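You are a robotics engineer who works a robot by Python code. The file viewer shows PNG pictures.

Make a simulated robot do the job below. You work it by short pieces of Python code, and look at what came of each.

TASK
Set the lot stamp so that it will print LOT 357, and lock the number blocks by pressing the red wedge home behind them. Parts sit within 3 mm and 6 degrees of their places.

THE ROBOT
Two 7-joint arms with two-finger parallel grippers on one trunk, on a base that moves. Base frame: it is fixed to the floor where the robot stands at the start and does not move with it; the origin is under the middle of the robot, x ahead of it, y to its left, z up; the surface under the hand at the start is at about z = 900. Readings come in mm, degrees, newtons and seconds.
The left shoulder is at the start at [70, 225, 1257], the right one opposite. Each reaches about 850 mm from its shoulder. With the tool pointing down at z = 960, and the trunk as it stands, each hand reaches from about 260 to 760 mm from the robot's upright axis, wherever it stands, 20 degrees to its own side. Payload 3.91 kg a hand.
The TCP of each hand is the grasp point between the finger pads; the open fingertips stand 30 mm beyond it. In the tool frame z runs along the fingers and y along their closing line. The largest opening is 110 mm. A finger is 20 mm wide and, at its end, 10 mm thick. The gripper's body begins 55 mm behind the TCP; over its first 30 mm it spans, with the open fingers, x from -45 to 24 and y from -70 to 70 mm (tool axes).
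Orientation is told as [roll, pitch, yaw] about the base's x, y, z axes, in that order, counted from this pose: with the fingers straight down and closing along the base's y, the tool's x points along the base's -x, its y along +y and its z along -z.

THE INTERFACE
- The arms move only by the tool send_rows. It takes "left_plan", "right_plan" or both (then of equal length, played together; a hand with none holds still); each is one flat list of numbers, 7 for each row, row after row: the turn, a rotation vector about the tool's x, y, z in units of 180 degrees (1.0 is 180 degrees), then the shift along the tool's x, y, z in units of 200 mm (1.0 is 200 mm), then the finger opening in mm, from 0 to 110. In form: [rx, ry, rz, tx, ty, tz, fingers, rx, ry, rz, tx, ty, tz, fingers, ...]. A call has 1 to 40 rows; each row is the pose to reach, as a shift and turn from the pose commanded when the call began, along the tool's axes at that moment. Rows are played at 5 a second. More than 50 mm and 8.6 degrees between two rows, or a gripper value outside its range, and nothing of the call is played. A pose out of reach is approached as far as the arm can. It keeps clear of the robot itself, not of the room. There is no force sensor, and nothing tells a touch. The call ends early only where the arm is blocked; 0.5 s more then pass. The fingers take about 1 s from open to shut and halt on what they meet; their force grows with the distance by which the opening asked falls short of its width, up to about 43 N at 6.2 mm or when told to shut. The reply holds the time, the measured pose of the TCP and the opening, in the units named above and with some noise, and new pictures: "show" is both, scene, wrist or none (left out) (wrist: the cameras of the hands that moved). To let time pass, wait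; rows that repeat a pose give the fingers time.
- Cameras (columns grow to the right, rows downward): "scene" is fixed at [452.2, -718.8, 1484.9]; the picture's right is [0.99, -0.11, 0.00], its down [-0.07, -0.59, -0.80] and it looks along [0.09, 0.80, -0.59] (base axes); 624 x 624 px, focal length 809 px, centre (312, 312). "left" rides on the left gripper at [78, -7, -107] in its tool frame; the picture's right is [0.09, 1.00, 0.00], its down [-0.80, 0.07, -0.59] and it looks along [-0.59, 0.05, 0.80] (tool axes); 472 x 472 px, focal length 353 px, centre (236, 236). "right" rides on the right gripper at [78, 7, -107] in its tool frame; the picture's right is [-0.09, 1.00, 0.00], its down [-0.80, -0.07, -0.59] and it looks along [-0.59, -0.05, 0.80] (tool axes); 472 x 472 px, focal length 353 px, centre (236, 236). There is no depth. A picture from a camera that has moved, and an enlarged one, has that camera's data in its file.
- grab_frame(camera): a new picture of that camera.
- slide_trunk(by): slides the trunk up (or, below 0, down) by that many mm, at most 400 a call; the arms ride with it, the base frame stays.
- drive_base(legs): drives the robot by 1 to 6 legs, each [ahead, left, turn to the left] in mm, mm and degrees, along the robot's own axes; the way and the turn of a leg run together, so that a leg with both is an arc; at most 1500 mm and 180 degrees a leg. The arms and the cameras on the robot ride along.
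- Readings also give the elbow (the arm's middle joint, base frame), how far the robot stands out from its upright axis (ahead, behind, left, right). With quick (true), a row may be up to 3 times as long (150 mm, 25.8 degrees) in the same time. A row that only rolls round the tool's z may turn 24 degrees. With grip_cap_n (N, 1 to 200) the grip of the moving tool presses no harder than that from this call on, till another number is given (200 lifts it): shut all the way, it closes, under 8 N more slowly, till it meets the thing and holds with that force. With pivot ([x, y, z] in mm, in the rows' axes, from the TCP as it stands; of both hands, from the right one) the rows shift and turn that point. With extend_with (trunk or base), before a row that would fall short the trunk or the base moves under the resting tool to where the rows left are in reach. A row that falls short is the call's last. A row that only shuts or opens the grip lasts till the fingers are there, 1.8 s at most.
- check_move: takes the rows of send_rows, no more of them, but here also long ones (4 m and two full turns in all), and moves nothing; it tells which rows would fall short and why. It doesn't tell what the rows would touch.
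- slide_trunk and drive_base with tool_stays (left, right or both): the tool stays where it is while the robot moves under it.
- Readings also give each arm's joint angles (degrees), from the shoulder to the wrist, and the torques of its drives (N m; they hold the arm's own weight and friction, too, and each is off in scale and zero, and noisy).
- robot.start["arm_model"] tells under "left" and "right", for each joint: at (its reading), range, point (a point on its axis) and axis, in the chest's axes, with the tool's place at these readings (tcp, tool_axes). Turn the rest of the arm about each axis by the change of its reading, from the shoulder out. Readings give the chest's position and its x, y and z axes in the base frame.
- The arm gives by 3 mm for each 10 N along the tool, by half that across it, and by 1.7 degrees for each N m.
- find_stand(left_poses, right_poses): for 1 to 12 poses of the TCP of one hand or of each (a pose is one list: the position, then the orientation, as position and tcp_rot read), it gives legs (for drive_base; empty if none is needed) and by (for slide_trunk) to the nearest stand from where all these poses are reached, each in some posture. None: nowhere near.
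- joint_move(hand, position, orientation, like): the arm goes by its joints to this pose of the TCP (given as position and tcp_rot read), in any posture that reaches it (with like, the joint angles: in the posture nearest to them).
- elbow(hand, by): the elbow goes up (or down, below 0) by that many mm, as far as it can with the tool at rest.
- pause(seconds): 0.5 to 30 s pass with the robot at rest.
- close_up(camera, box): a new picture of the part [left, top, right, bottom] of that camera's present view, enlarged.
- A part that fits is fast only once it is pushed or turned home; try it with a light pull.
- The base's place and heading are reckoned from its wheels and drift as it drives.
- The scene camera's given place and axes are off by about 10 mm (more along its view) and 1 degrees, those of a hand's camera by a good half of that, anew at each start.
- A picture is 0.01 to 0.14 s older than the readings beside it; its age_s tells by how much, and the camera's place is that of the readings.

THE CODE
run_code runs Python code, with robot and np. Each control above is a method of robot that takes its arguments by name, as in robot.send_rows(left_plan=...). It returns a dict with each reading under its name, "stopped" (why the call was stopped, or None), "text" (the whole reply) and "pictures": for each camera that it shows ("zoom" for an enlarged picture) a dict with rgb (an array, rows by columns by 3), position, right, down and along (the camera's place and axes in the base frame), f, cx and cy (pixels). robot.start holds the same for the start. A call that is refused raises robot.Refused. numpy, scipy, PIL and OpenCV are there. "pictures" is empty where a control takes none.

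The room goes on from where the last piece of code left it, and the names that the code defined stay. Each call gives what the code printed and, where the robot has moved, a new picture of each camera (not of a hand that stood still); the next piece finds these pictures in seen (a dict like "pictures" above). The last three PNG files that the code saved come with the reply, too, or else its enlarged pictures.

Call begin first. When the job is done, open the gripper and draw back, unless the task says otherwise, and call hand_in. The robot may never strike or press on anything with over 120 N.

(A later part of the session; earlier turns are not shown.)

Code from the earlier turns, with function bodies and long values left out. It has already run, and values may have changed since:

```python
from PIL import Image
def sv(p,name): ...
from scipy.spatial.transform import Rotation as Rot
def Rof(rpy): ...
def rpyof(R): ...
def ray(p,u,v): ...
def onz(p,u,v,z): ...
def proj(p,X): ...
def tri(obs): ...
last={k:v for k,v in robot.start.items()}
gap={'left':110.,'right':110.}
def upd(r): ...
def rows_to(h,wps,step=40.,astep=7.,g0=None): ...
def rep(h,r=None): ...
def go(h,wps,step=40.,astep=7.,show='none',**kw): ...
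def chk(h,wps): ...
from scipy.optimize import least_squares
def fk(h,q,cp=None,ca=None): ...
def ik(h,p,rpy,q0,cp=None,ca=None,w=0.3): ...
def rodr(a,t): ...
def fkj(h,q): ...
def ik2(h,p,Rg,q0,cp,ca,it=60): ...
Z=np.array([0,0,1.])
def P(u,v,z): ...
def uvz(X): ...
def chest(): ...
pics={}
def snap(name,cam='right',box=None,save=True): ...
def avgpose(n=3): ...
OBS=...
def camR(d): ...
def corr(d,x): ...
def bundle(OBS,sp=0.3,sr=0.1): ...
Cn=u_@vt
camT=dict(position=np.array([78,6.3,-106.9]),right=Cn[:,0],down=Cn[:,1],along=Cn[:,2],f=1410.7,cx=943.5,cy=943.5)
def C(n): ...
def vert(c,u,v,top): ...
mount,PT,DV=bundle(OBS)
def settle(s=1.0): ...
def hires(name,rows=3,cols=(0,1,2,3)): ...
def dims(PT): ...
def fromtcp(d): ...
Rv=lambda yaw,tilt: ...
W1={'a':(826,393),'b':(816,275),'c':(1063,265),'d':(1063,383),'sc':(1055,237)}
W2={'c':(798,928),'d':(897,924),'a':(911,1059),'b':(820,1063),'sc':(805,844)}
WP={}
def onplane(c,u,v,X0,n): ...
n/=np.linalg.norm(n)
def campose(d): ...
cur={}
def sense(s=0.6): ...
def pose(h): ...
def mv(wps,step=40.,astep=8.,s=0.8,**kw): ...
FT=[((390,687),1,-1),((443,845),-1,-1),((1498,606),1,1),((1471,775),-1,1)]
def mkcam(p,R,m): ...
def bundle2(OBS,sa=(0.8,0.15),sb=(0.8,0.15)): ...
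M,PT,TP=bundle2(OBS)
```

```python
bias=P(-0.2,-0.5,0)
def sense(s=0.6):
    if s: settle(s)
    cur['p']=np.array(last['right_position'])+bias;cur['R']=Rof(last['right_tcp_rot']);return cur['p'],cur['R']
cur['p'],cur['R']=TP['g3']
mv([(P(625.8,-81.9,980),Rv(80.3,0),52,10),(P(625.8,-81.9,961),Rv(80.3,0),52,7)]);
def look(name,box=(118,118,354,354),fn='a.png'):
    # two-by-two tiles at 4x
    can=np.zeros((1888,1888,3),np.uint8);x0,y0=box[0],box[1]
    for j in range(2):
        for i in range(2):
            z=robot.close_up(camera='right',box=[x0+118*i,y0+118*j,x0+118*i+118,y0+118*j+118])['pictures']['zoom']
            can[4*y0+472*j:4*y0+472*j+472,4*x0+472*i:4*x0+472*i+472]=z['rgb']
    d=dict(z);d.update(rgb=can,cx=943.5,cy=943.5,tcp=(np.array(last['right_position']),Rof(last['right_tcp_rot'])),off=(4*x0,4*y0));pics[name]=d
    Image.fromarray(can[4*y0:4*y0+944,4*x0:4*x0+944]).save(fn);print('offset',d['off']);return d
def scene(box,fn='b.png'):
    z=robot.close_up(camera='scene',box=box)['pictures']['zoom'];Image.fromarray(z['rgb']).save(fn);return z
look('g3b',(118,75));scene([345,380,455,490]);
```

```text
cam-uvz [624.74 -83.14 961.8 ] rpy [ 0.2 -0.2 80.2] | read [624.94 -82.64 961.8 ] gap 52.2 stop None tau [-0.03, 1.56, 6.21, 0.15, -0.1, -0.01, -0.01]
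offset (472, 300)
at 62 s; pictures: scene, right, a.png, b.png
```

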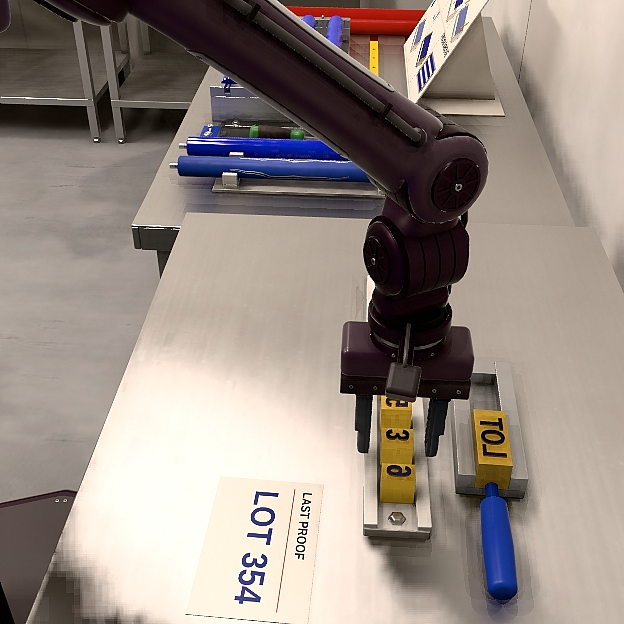

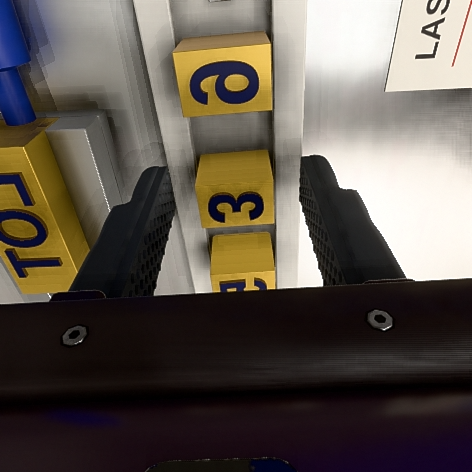

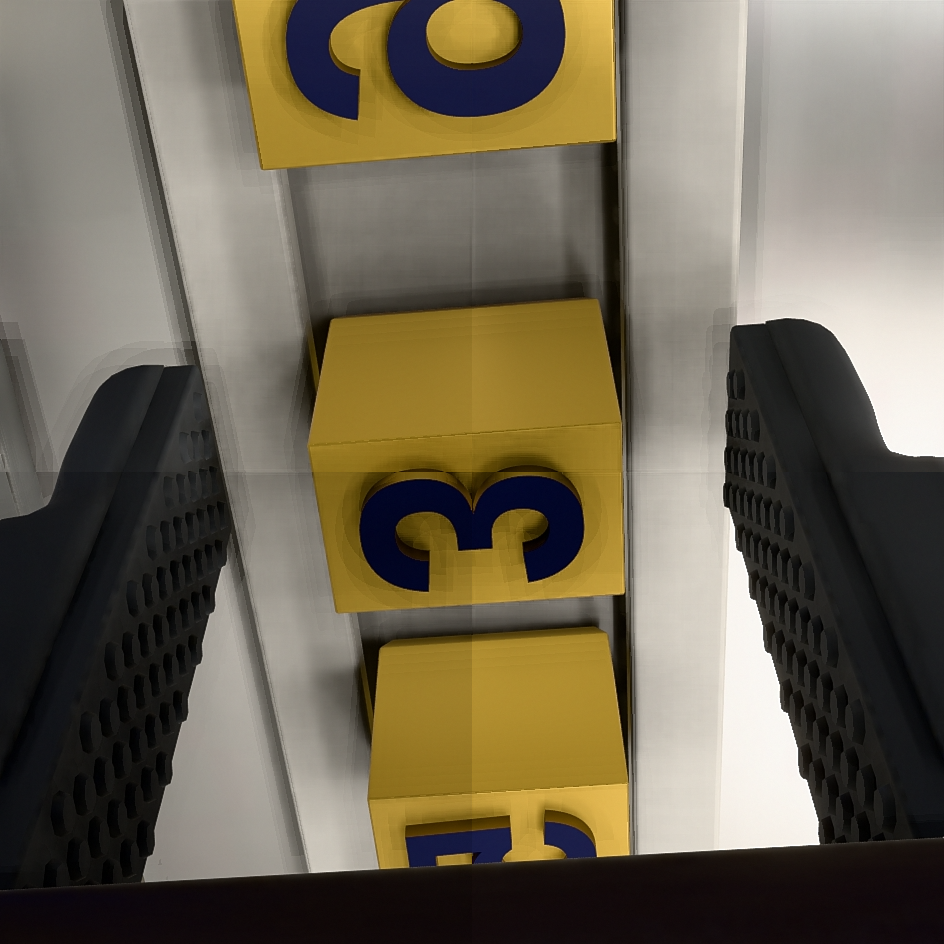

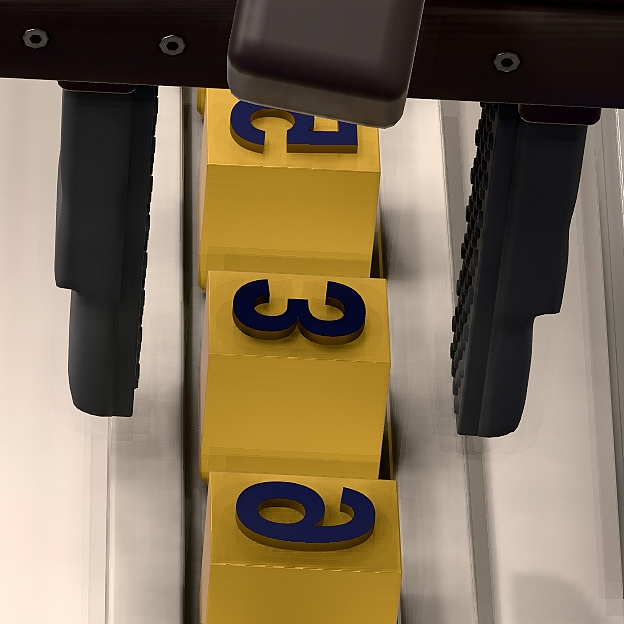

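```python
CT=corr(camT,M)
def intool(top,bot=None,off=(472,300),w=29.7,l=19.6,h=28.8,cam=None):
    # top: pixels of near-left, near-right, far-right, far-left (near = camera side); bot: near-left, near-right
    cam=CT if cam is None else cam
    Xs=[[l/2,-w/2,0],[l/2,w/2,0],[-l/2,w/2,0],[-l/2,-w/2,0]];px=list(top)
    if bot: Xs+=[[l/2,-w/2,h],[l/2,w/2,h]];px+=list(bot)
    keep=[i for i,q in enumerate(px) if q is not None]
    Xs=np.array(Xs)[keep];px=np.array([px[i] for i in keep])+off
    f=lambda x:np.r_[(proj(cam,x[:3]+Rot.from_rotvec(np.radians(x[3:])).apply(Xs))-px).ravel(),x[3:5]/1.0]
    s=least_squares(f,[0,0,18,0,0,0.]);print('block top centre in tool',s.x[:3],'rot',s.x[3:],'res',s.fun.round(1));return s.x
def loc(name,obs,sp=0.6,sr=0.12):
    d=pics[name];p0,R0_=d['tcp'];p0=p0+bias;ks=list(obs);X=np.array([PT[k] for k in ks]);px=np.array([obs[k] for k in ks])+d.get('off',(0,0))
    un=lambda x:(p0+x[:3],Rot.from_rotvec(np.radians(x[3:])).as_matrix()@R0_)
    s=least_squares(lambda x:np.r_[(proj(mkcam(*un(x),M),X)-px).ravel(),x[:3]/sp,x[3:]/sr],np.zeros(6),loss='soft_l1')
    p,R=un(s.x);TP[name]=(p,R);print('loc',uvz(p),rpyof(R),'delta',uvz(s.x[:3]),s.x[3:],'res',s.fun[:-6].round(1));return p,R
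x=intool([(308,446),(621,421),(624,593),(337,613)],[(331,320),(597,299)])
cur['p'],cur['R']=loc('g3b',{'3d':(308,446),'3a':(621,421),'3b':(624,593),'3c':(337,613),'5d':(368,799),'5a':(627,783)})
```

```text
block top centre in tool [-3.34 -0.04 17.22] rot [ 0.22  0.14 -0.28] res [ 0.  -0.4 -0.3  0.7  0.5 -0.5 -0.2 -0.1 -0.3  0.4  0.3 -0.1  0.2  0.1]
loc [625.79 -83.17 961.52] [ 0.2  -0.23 80.14] delta [ 1.04 -0.03 -0.28] [ 0.03 -0.01 -0.06] res [ 0.8 -0.2  0.1 -0.2 -0.4 -0.5 -0.3  0.2  0.5 -0.1 -0.9  1.1]
at 62 s; pictures: none, as the robot has not moved
```

```python
def grip(g,cap=None,n=1):
    kw={} if cap is None else dict(grip_cap_n=cap)
    r=upd(robot.send_rows(right_plan=[0,0,0,0,0,0,float(g)]*n,**kw));gap['right']=g;settle(0.6);print('gap',last['right_finger_gap'],r['stopped'],'read',uvz(last['right_position']),last['right_tcp_rot'])
grip(0,22,3)
p,R=pose('right')
mv([(p+Z*12,R,None,4),(p+Z*60,R,None,16)]);
look('g3c',(118,75));scene([345,330,455,440]);
```

```text
gap 29.5 None read [625.04 -82.62 961.8 ] [0.1, -0.2, 80.2]
cam-uvz [ 625.02  -84.71 1020.8 ] rpy [-0.1 -0.2 80.2] | read [ 625.22  -84.21 1020.8 ] gap 29.5 stop None tau [-0.64, 1.84, 7.33, -0.38, -0.02, 0.03, -0.05]
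offset (472, 300)
at 67 s; pictures: scene, right, a.png, b.png
```

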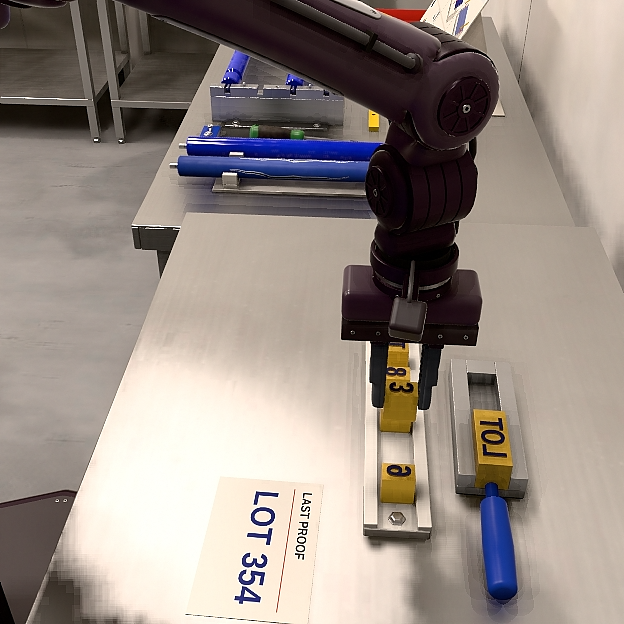

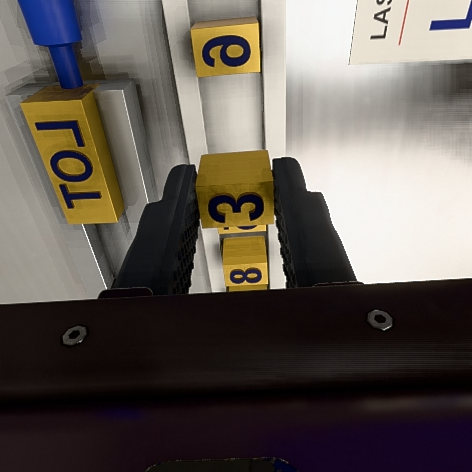

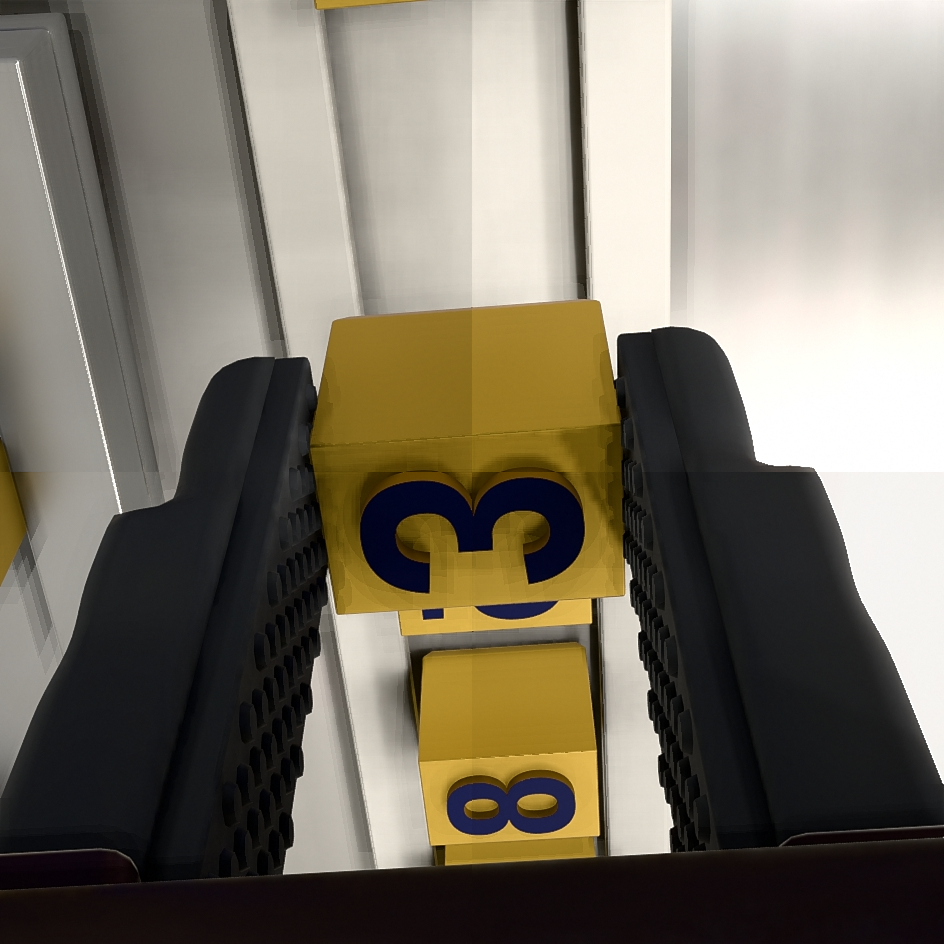

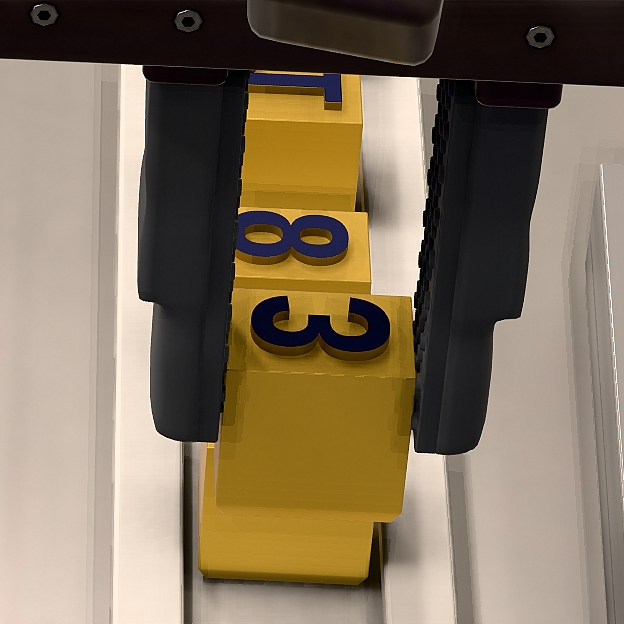

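```python
O=(PT['Lb']+PT['Lc'])/2;E=(PT['Sb']+PT['Sc'])/2;O[2]=E[2]=0
Lm=(PT['La']+PT['Ld'])/2;Lm[2]=0
SV=(E-Lm)/np.linalg.norm(E-Lm);SU=np.array([SV[1],-SV[0],0]);syaw=np.degrees(np.arctan2(SU[1],SU[0]))
print('stamp yaw',syaw,'len',(E-O)@SV,(E-O)@SU)
def Q(t,s,z): return O+SU*t+SV*s+Z*z
def tsz(X): X=np.array(X)-O;return np.stack([X@SU,X@SV,X@Z],-1)
RS=Rv(270+syaw,0)
B3=intool([(309,448),(622,423),(625,595),(338,615)],[(332,321),(598,300)])
pp,_=pose('right')
mv([(P(670,-50,1025),Rv(170,0)),(Q(0,20,1015),RS)]);
mv([(Q(0,19,997),RS,None,10)]);print(tsz(cur['p']),last['right_joint angles'])
look('p3',(118,0));scene([440,330,540,430]);
```

```text
stamp yaw -11.642378193294544 len 75.92613650673889 0.03451718488074284
block top centre in tool [-3.46  0.05 17.03] rot [ 0.18  0.27 -0.3 ] res [-0.1 -0.3 -0.1  0.8  0.6 -0.7 -0.3 -0.3 -0.4  0.5  0.4  0.   0.2  0.3]
cam-uvz [ 717.03  -13.35 1014.6 ] rpy [   0.1    0.1 -101.6] | read [ 717.23  -12.85 1014.6 ] gap 29.5 stop None tau [5.49, 10.3, 7.21, -1.15, 0.09, 0.01, 0.0]
cam-uvz [716.2  -18.47 996.5 ] rpy [   0.2    0.1 -101.6] | read [716.4  -17.97 996.5 ] gap 29.5 stop None tau [5.03, 10.34, 6.9, -1.38, 0.01, 0.07, -0.02]
[ -0.55  18.85 996.5 ] [55.4, 97.3, -90.2, 81.5, -55.9, 8.7, -140.8]
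offset (472, 0)
at 75 s; pictures: scene, right, a.png, b.png
```

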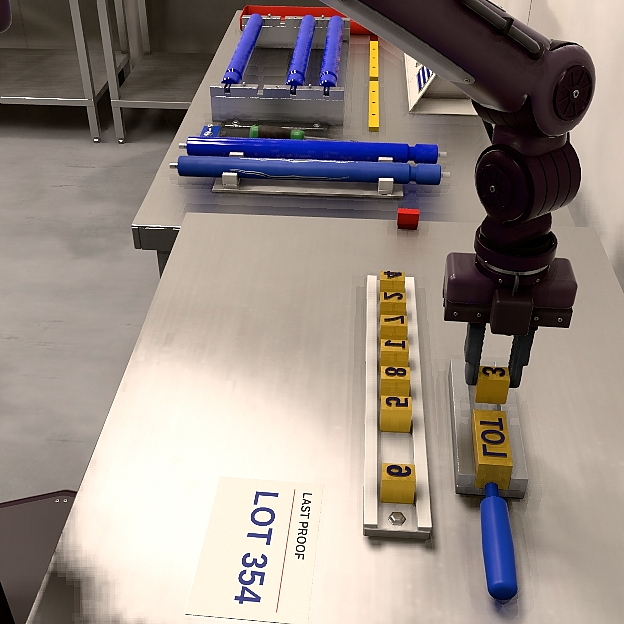

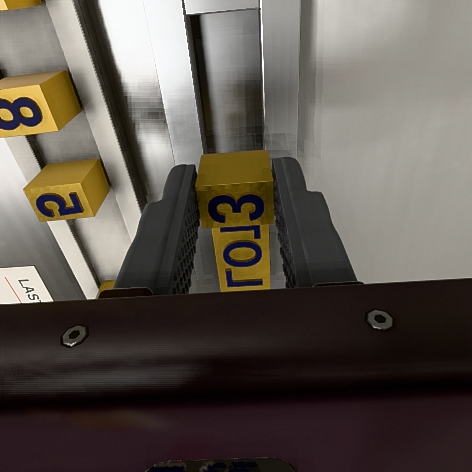

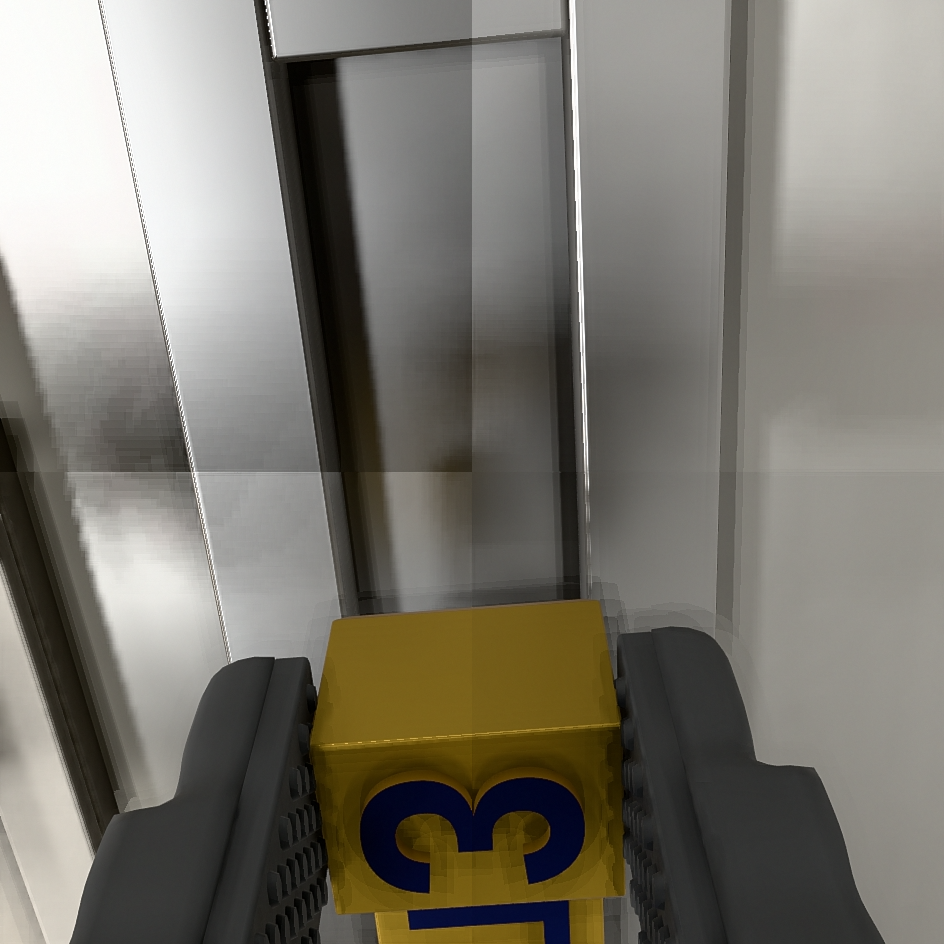

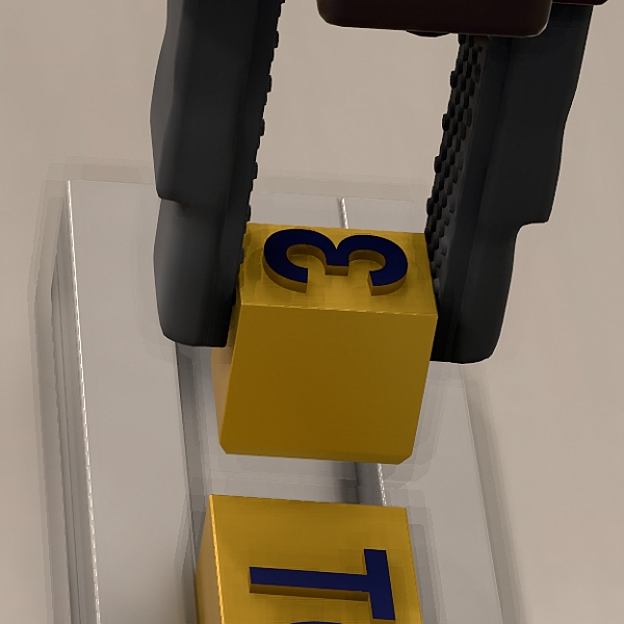

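```python
def back(name,pts,z):
    d=pics[name];p,R=d['tcp'];c=mkcam(p+bias,R,M)
    return np.array([tsz(onz(c,*(np.array(q)+d.get('off',(0,0))),z)) for q in pts])
def blockw(B,h=31.5,pr=None):
    p,R=pose('right') if pr is None else pr;Rb=Rot.from_rotvec(np.radians(B[3:])).as_matrix()
    top=p+R@B[:3];bot=top+R@Rb@[0,0,h];print('block top',tsz(top),'bottom',tsz(bot),'rot vs slot',np.degrees(Rot.from_matrix(RS.T@R@Rb).as_rotvec()))
print(back('p3',[(271,58),(343,612),(569,33),(589,598)],927.6));blockw(B3)
RB=RS@Rot.from_rotvec(np.radians(-B3[3:])).as_matrix()
mv([(Q(0,19,979.5),RB,None,6)]);blockw(B3)
look('p3b',(118,0));scene([440,345,540,445]);
```

```text
[[-16.27  77.11 927.6 ]
 [-16.8   16.61 927.6 ]
 [ 14.37  76.9  927.6 ]
 [ 14.72  16.01 927.6 ]]
block top [ -0.44  15.42 979.47] bottom [ -0.43  15.63 947.97] rot vs slot [-0.02  0.37 -0.34]
cam-uvz [716.79 -19.48 978.9 ] rpy [   0.1   -0.4 -101.6] | read [716.99 -18.98 978.9 ] gap 29.5 stop None tau [5.37, 10.12, 6.49, -1.49, -0.09, 0.02, -0.04]
block top [  0.15  14.28 961.9 ] bottom [  0.1   14.21 930.4 ] rot vs slot [ 0.08 -0.13 -0.34]
offset (472, 0)
at 76 s; pictures: scene, right, a.png, b.png
```

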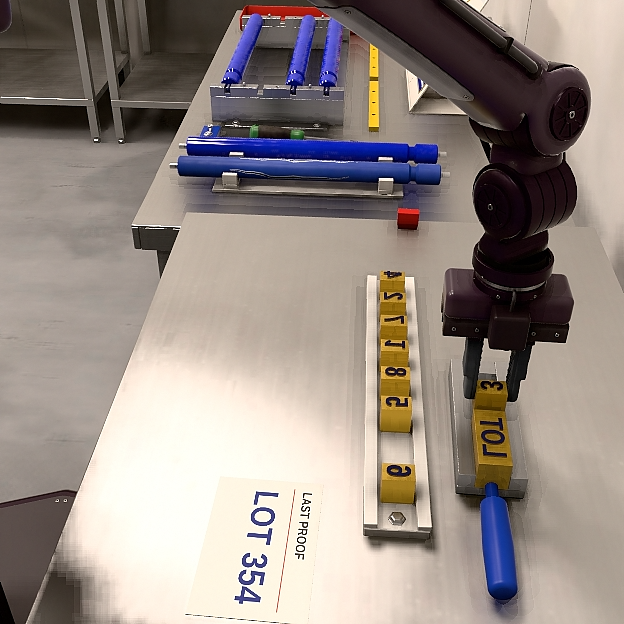

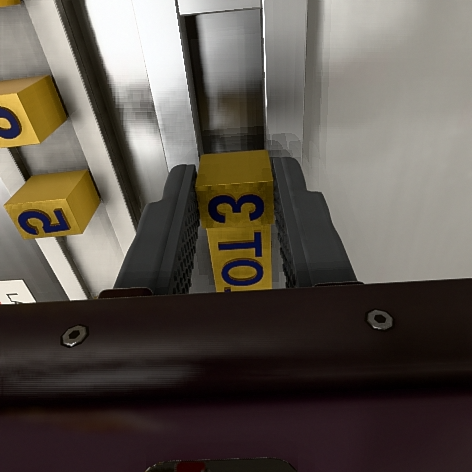

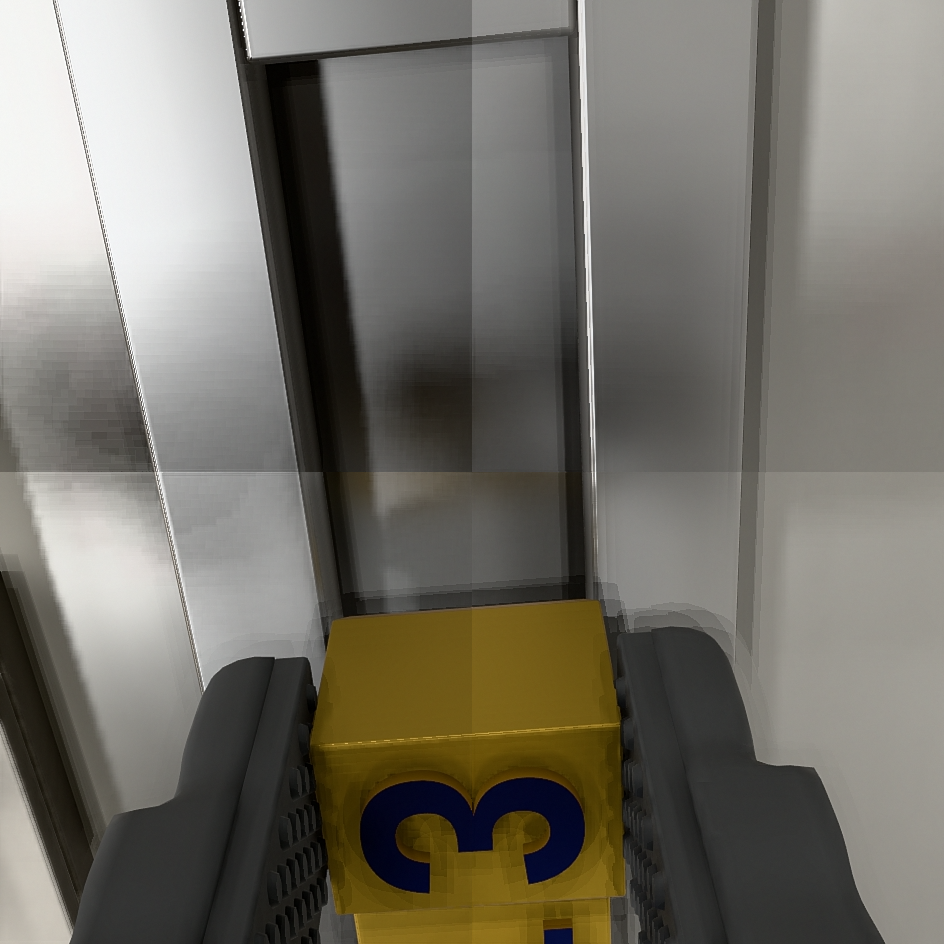

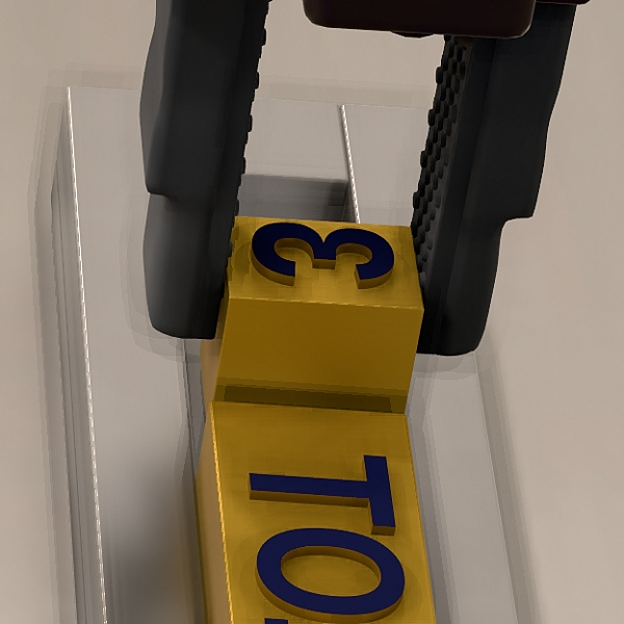

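```python
b=back('p3b',[(246,60),(321,610),(579,32),(597,590)],927.6);print(b,(b[0]+b[2])/2,(b[1]+b[3])/2)
print(back('p3b',[(355,915),(610,898)],943.8))
z=robot.close_up(camera='right',box=[185,105,285,205])['pictures']['zoom'];Image.fromarray((255*(z['rgb']/255.)**0.7).astype(np.uint8)).resize((944,944),Image.LANCZOS).save('a.png')
```

```text
[[-15.86  76.89 927.6 ]
 [-16.57  23.01 927.6 ]
 [ 14.76  76.69 927.6 ]
 [ 15.12  22.94 927.6 ]] [ -0.55  76.79 927.6 ] [ -0.72  22.98 927.6 ]
[[-15.66  -8.69 943.8 ]
 [ 14.7   -8.63 943.8 ]]
at 76 s; pictures: a.png
```

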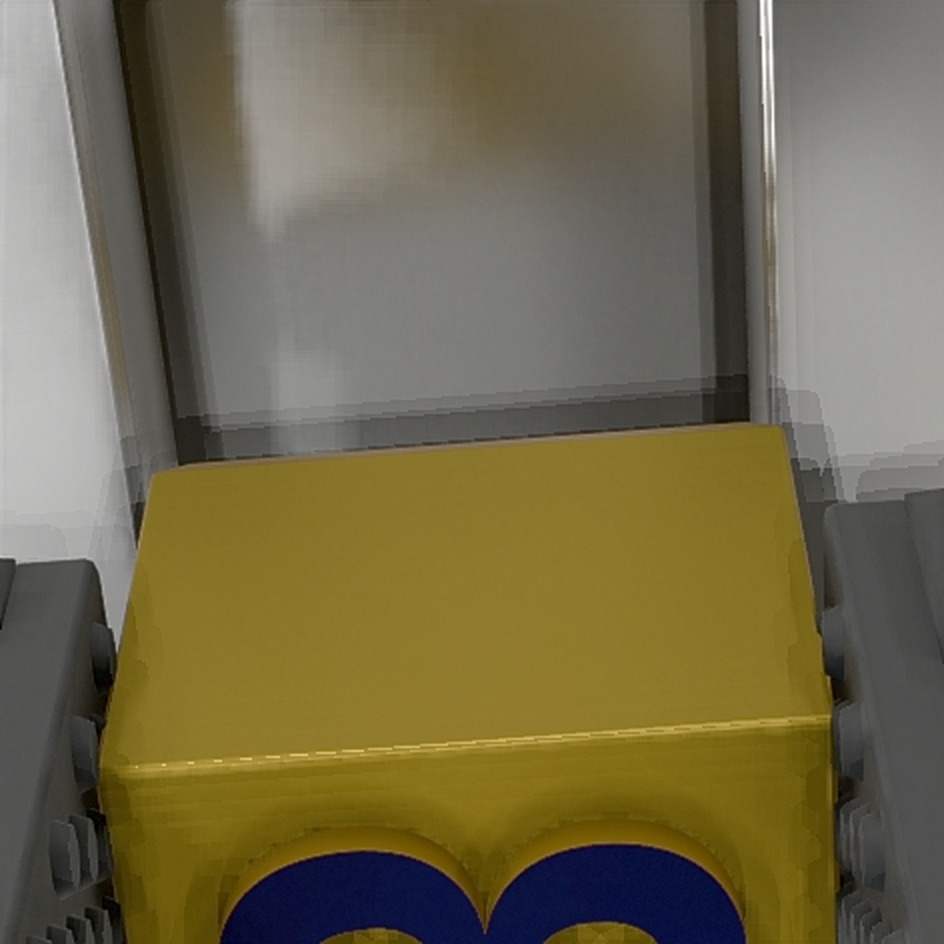

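```python
mv([(Q(-0.6,17.5,978.5),RB,None,2),(Q(-0.6,17.5,970),RB,None,1.5)]);blockw(B3)
look('p3c',(118,0));scene([440,345,540,445]);
```

```text
cam-uvz [717.41 -20.7  970.9 ] rpy [   0.1   -0.5 -102.1] | read [717.61 -20.2  970.9 ] gap 29.5 stop None tau [5.8, 10.38, 6.52, -1.94, 0.12, -0.13, -0.02]
block top [  0.77  13.06 953.9 ] bottom [  0.73  12.93 922.4 ] rot vs slot [ 0.08 -0.23  0.16]
offset (472, 0)
at 79 s; pictures: scene, right, a.png, b.png
```

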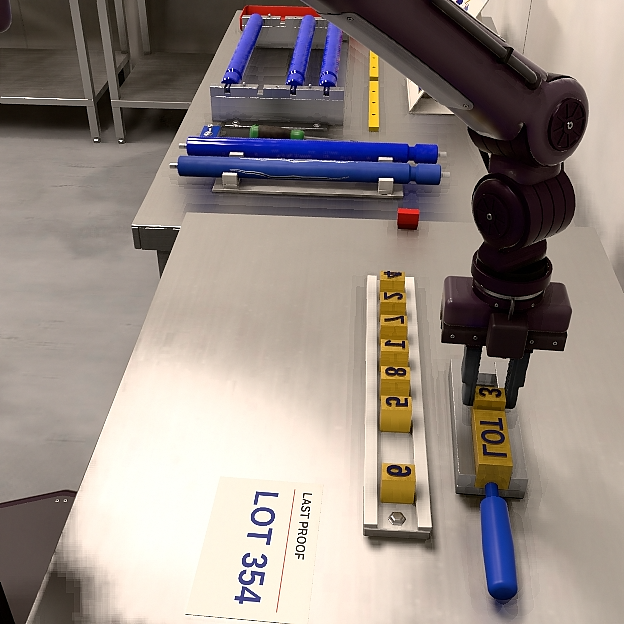

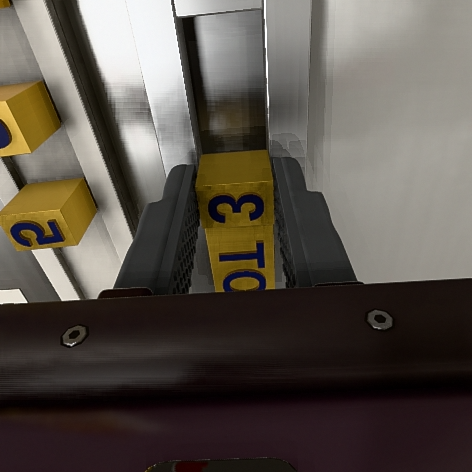

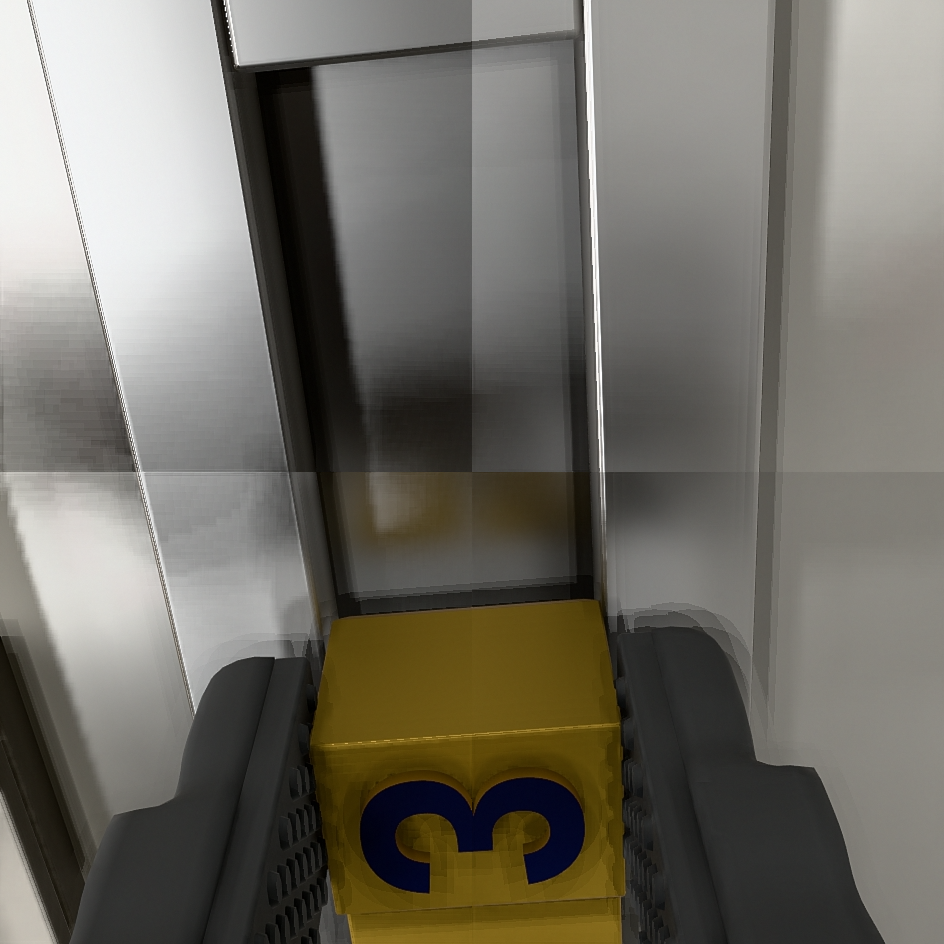

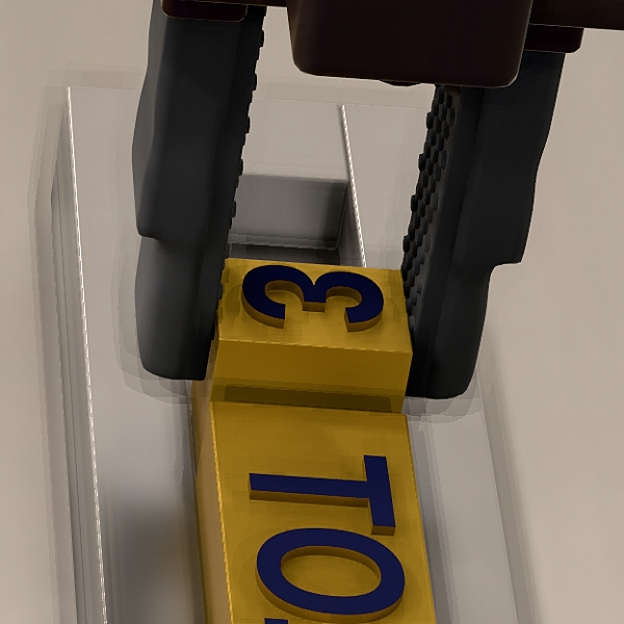

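```python
def rel(steps,s=0.8,**kw):
    # steps: cumulative (dt,ds,dz,step[,gap]) in stamp axes, relative to commanded pose
    p,R=pose('right');return mv([(p+SU*a[0]+SV*a[1]+Z*a[2],R,a[4] if len(a)>4 else None,a[3]) for a in steps],s=s,**kw)
b=back('p3c',[(234,69),(584,37)],927.6);print(b)
rel([(0,0,-8.5,1.5)]);blockw(B3)
look('p3d',(118,0));scene([440,345,540,445]);
```

```text
[[-14.73  75.79 927.6 ]
 [ 15.85  75.51 927.6 ]]
cam-uvz [716.89 -19.47 961.8 ] rpy [   0.2   -0.5 -102.1] | read [717.09 -18.97 961.8 ] gap 29.5 stop None tau [5.93, 11.27, 6.2, -1.8, -0.02, 0.05, -0.03]
block top [  0.24  14.27 944.8 ] bottom [  0.25  14.14 913.3 ] rot vs slot [-0.02 -0.23  0.16]
offset (472, 0)
at 81 s; pictures: scene, right, a.png, b.png
```

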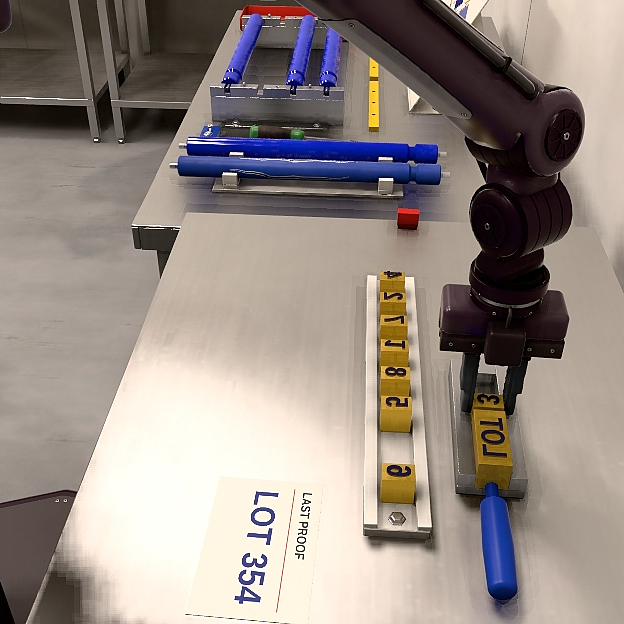

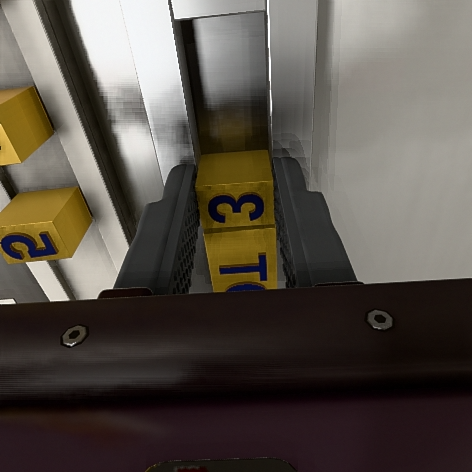

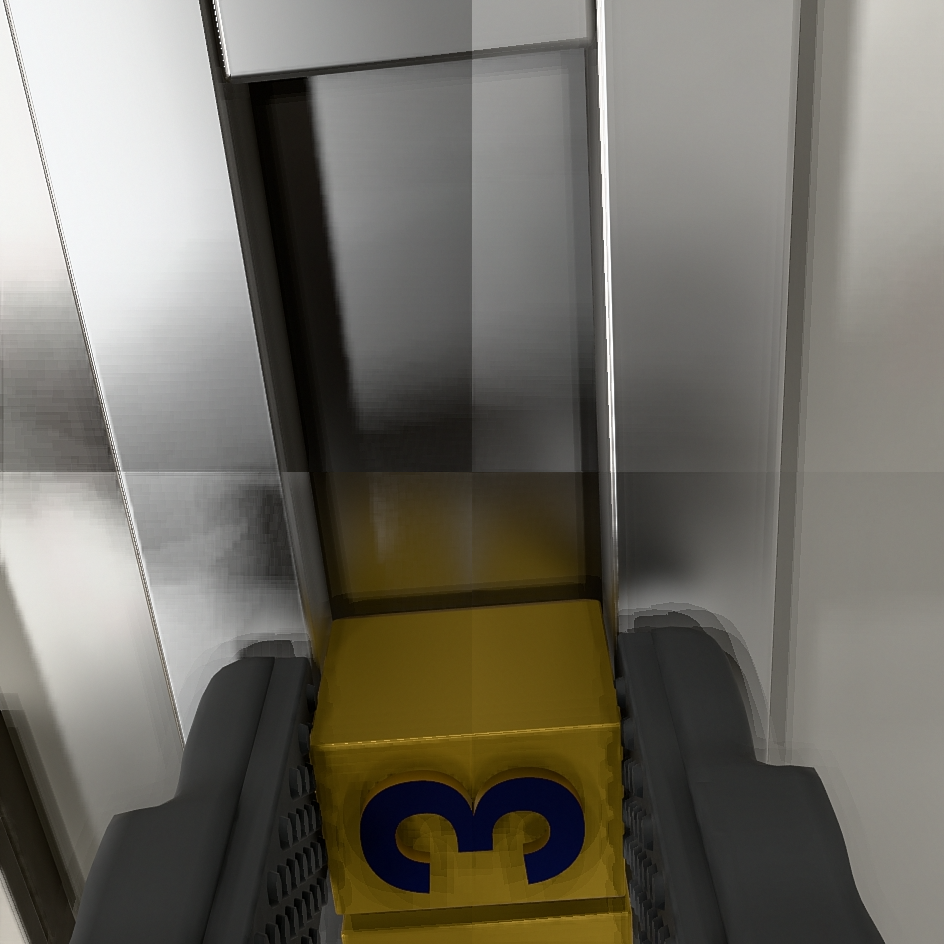

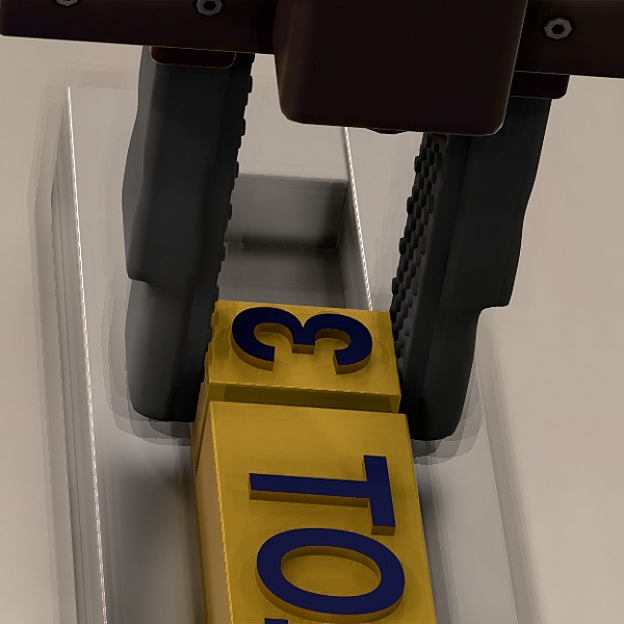

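```python
rel([(0,-3.3,-0.3,1.0),(0,-3.3,-1.5,1.0)]);blockw(B3)
look('p3e',(118,75));scene([440,345,540,445]);
```

```text
cam-uvz [715.14 -22.82 961.6 ] rpy [   0.2   -0.5 -102. ] | read [715.34 -22.32 961.6 ] gap 29.5 stop None tau [5.23, 11.08, 5.5, -0.76, -0.36, 0.28, 0.03]
block top [ -1.4   10.87 944.6 ] bottom [ -1.39  10.74 913.1 ] rot vs slot [-0.02 -0.23  0.06]
offset (472, 300)
at 83 s; pictures: scene, a.png, b.png
```

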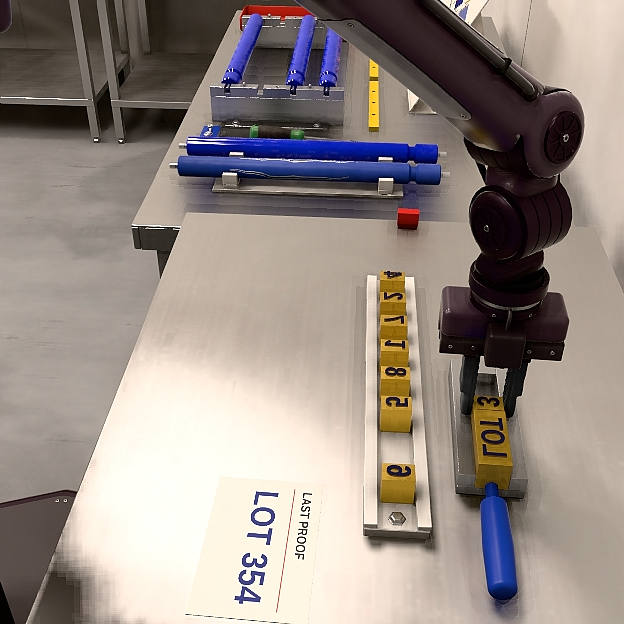

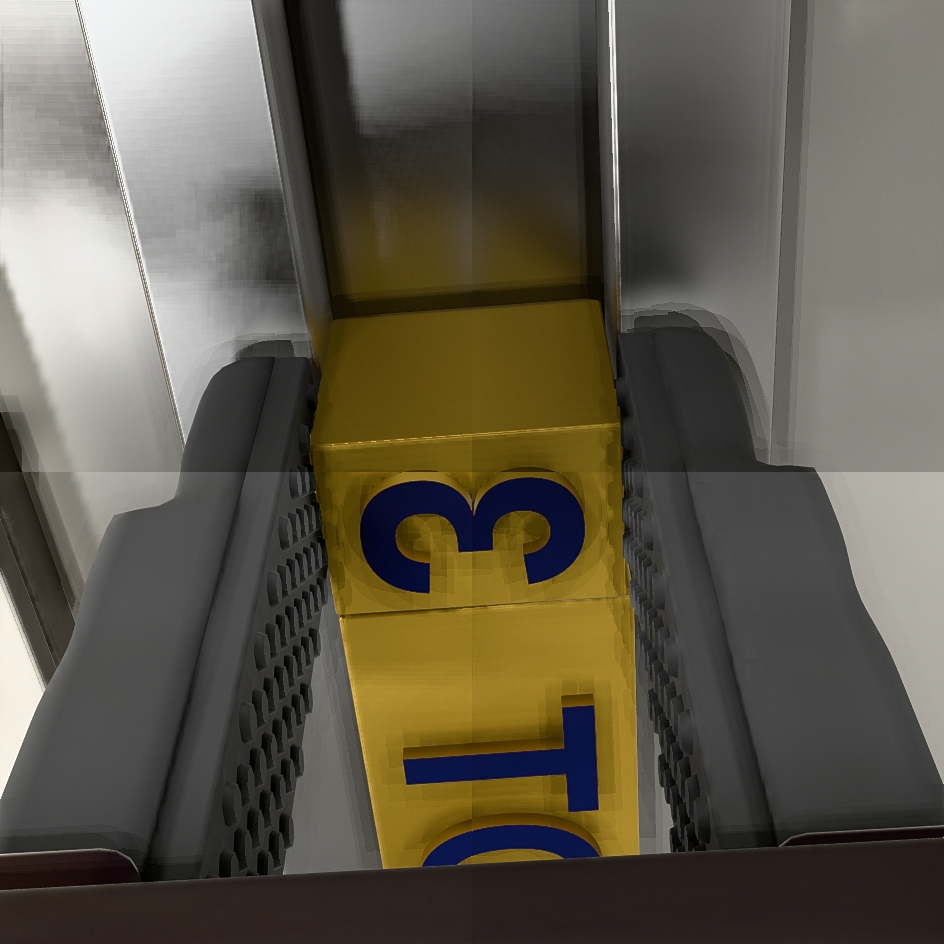

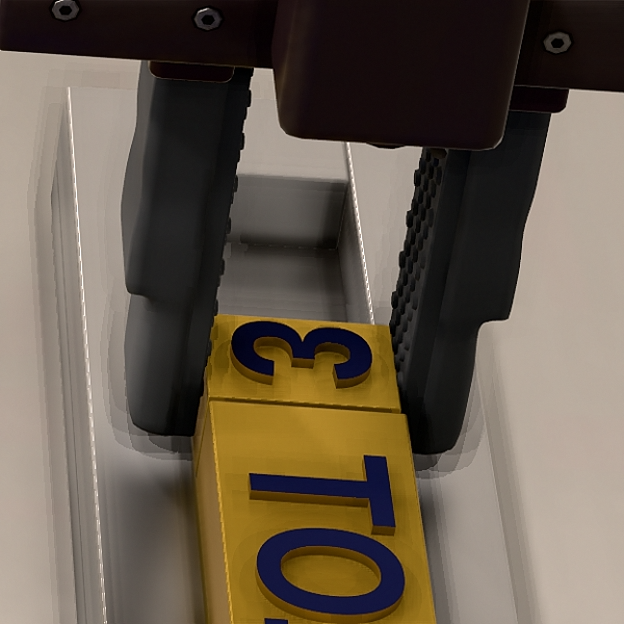

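```python
grip(50,None,2)
rel([(0,0,10,4),(0,0,50,20)]);
scene([440,345,540,445]);
mv([(P(625.7,-30.1,1005),Rv(260.35,0),52,30),(P(625.7,-30.1,985),Rv(260.35,0),52,10)]);
look('g5',(118,75));
```

```text
gap 49.6 None read [714.93 -22.29 961.4 ] [0.1, -0.5, -102.0]
cam-uvz [ 716.77  -24.56 1012.4 ] rpy [   0.1   -0.5 -102. ] | read [ 716.97  -24.06 1012.4 ] gap 49.6 stop None tau [4.14, 9.1, 6.79, -1.42, -0.04, 0.04, -0.04]
cam-uvz [624.87 -27.98 983.3 ] rpy [ -0.1   0.3 -99.7] | read [625.07 -27.48 983.3 ] gap 51.6 stop None tau [2.15, 8.27, 5.79, -0.3, -0.04, 0.03, -0.03]
offset (472, 300)
at 90 s; pictures: scene, right, b.png, a.png
```

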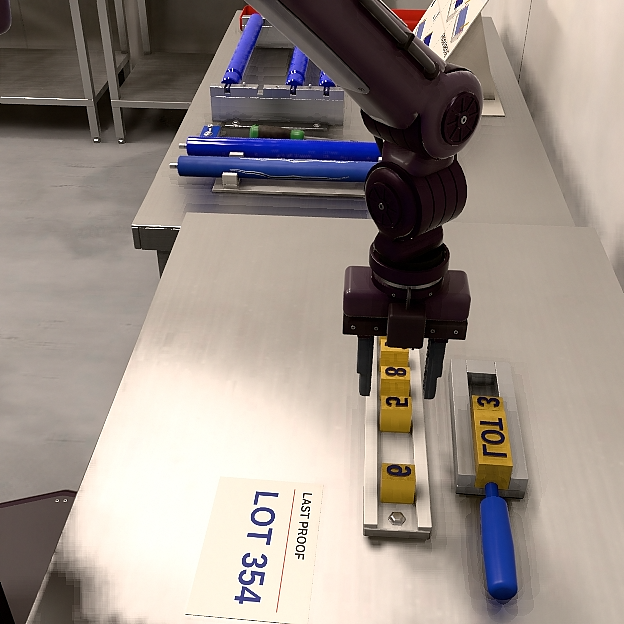

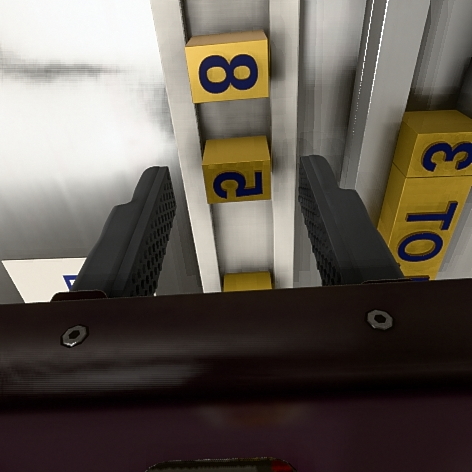

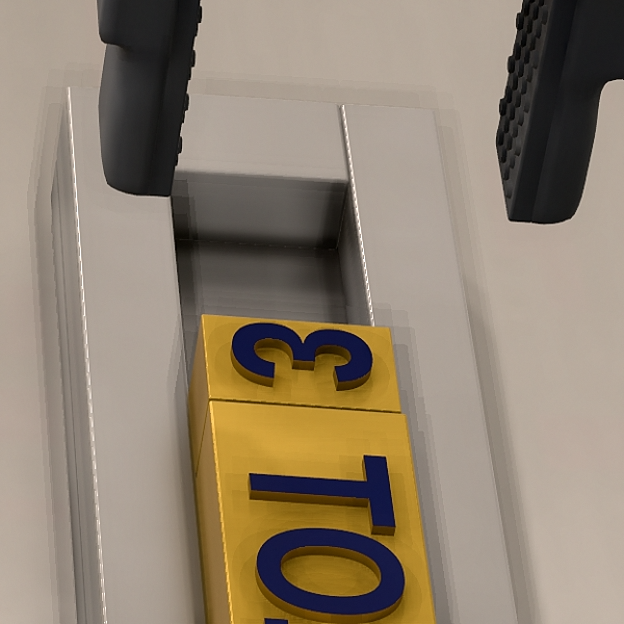

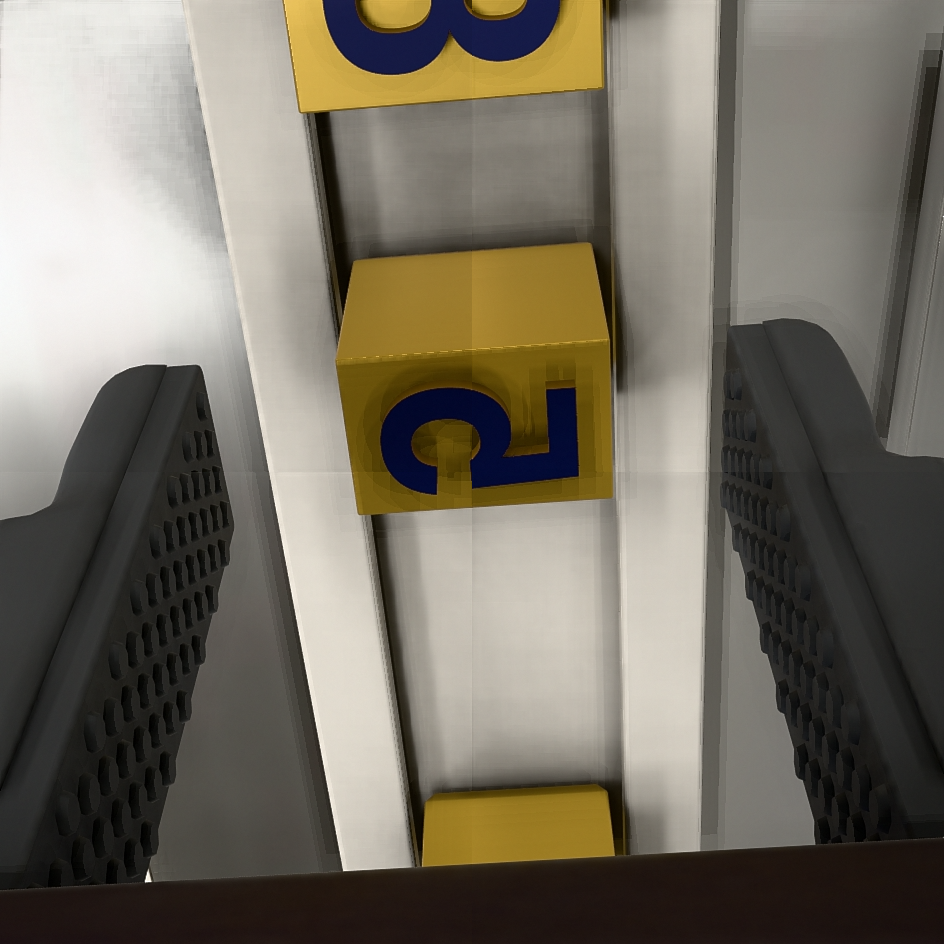

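```python
cur['p'],cur['R']=loc('g5',{'5b':(336,363),'5c':(610,340),'5d':(612,498),'5a':(358,515),'8a':(300,112),'8d':(603,88)},sp=0.9)
mv([(P(625.65,-30.1,975),Rv(260.35,0),52,5),(P(625.65,-30.1,961.3),Rv(260.35,0),52,5)]);
look('g5b',(118,75));
```

```text
loc [625.12 -28.16 983.66] [ -0.08   0.29 -99.76] delta [ 0.25 -0.18  0.36] [-0.01 -0.02 -0.06] res [-0.3 -1.3 -1.1  0.2 -0.1  0.2  0.9  0.6 -0.1 -0.4  0.7  0.4]
cam-uvz [625.41 -31.03 963.2 ] rpy [ -0.1  -0.2 -99.7] | read [625.61 -30.53 963.2 ] gap 51.6 stop None tau [2.34, 9.22, 5.74, -0.52, -0.06, 0.05, 0.01]
offset (472, 300)
at 92 s; pictures: scene, right, a.png
```

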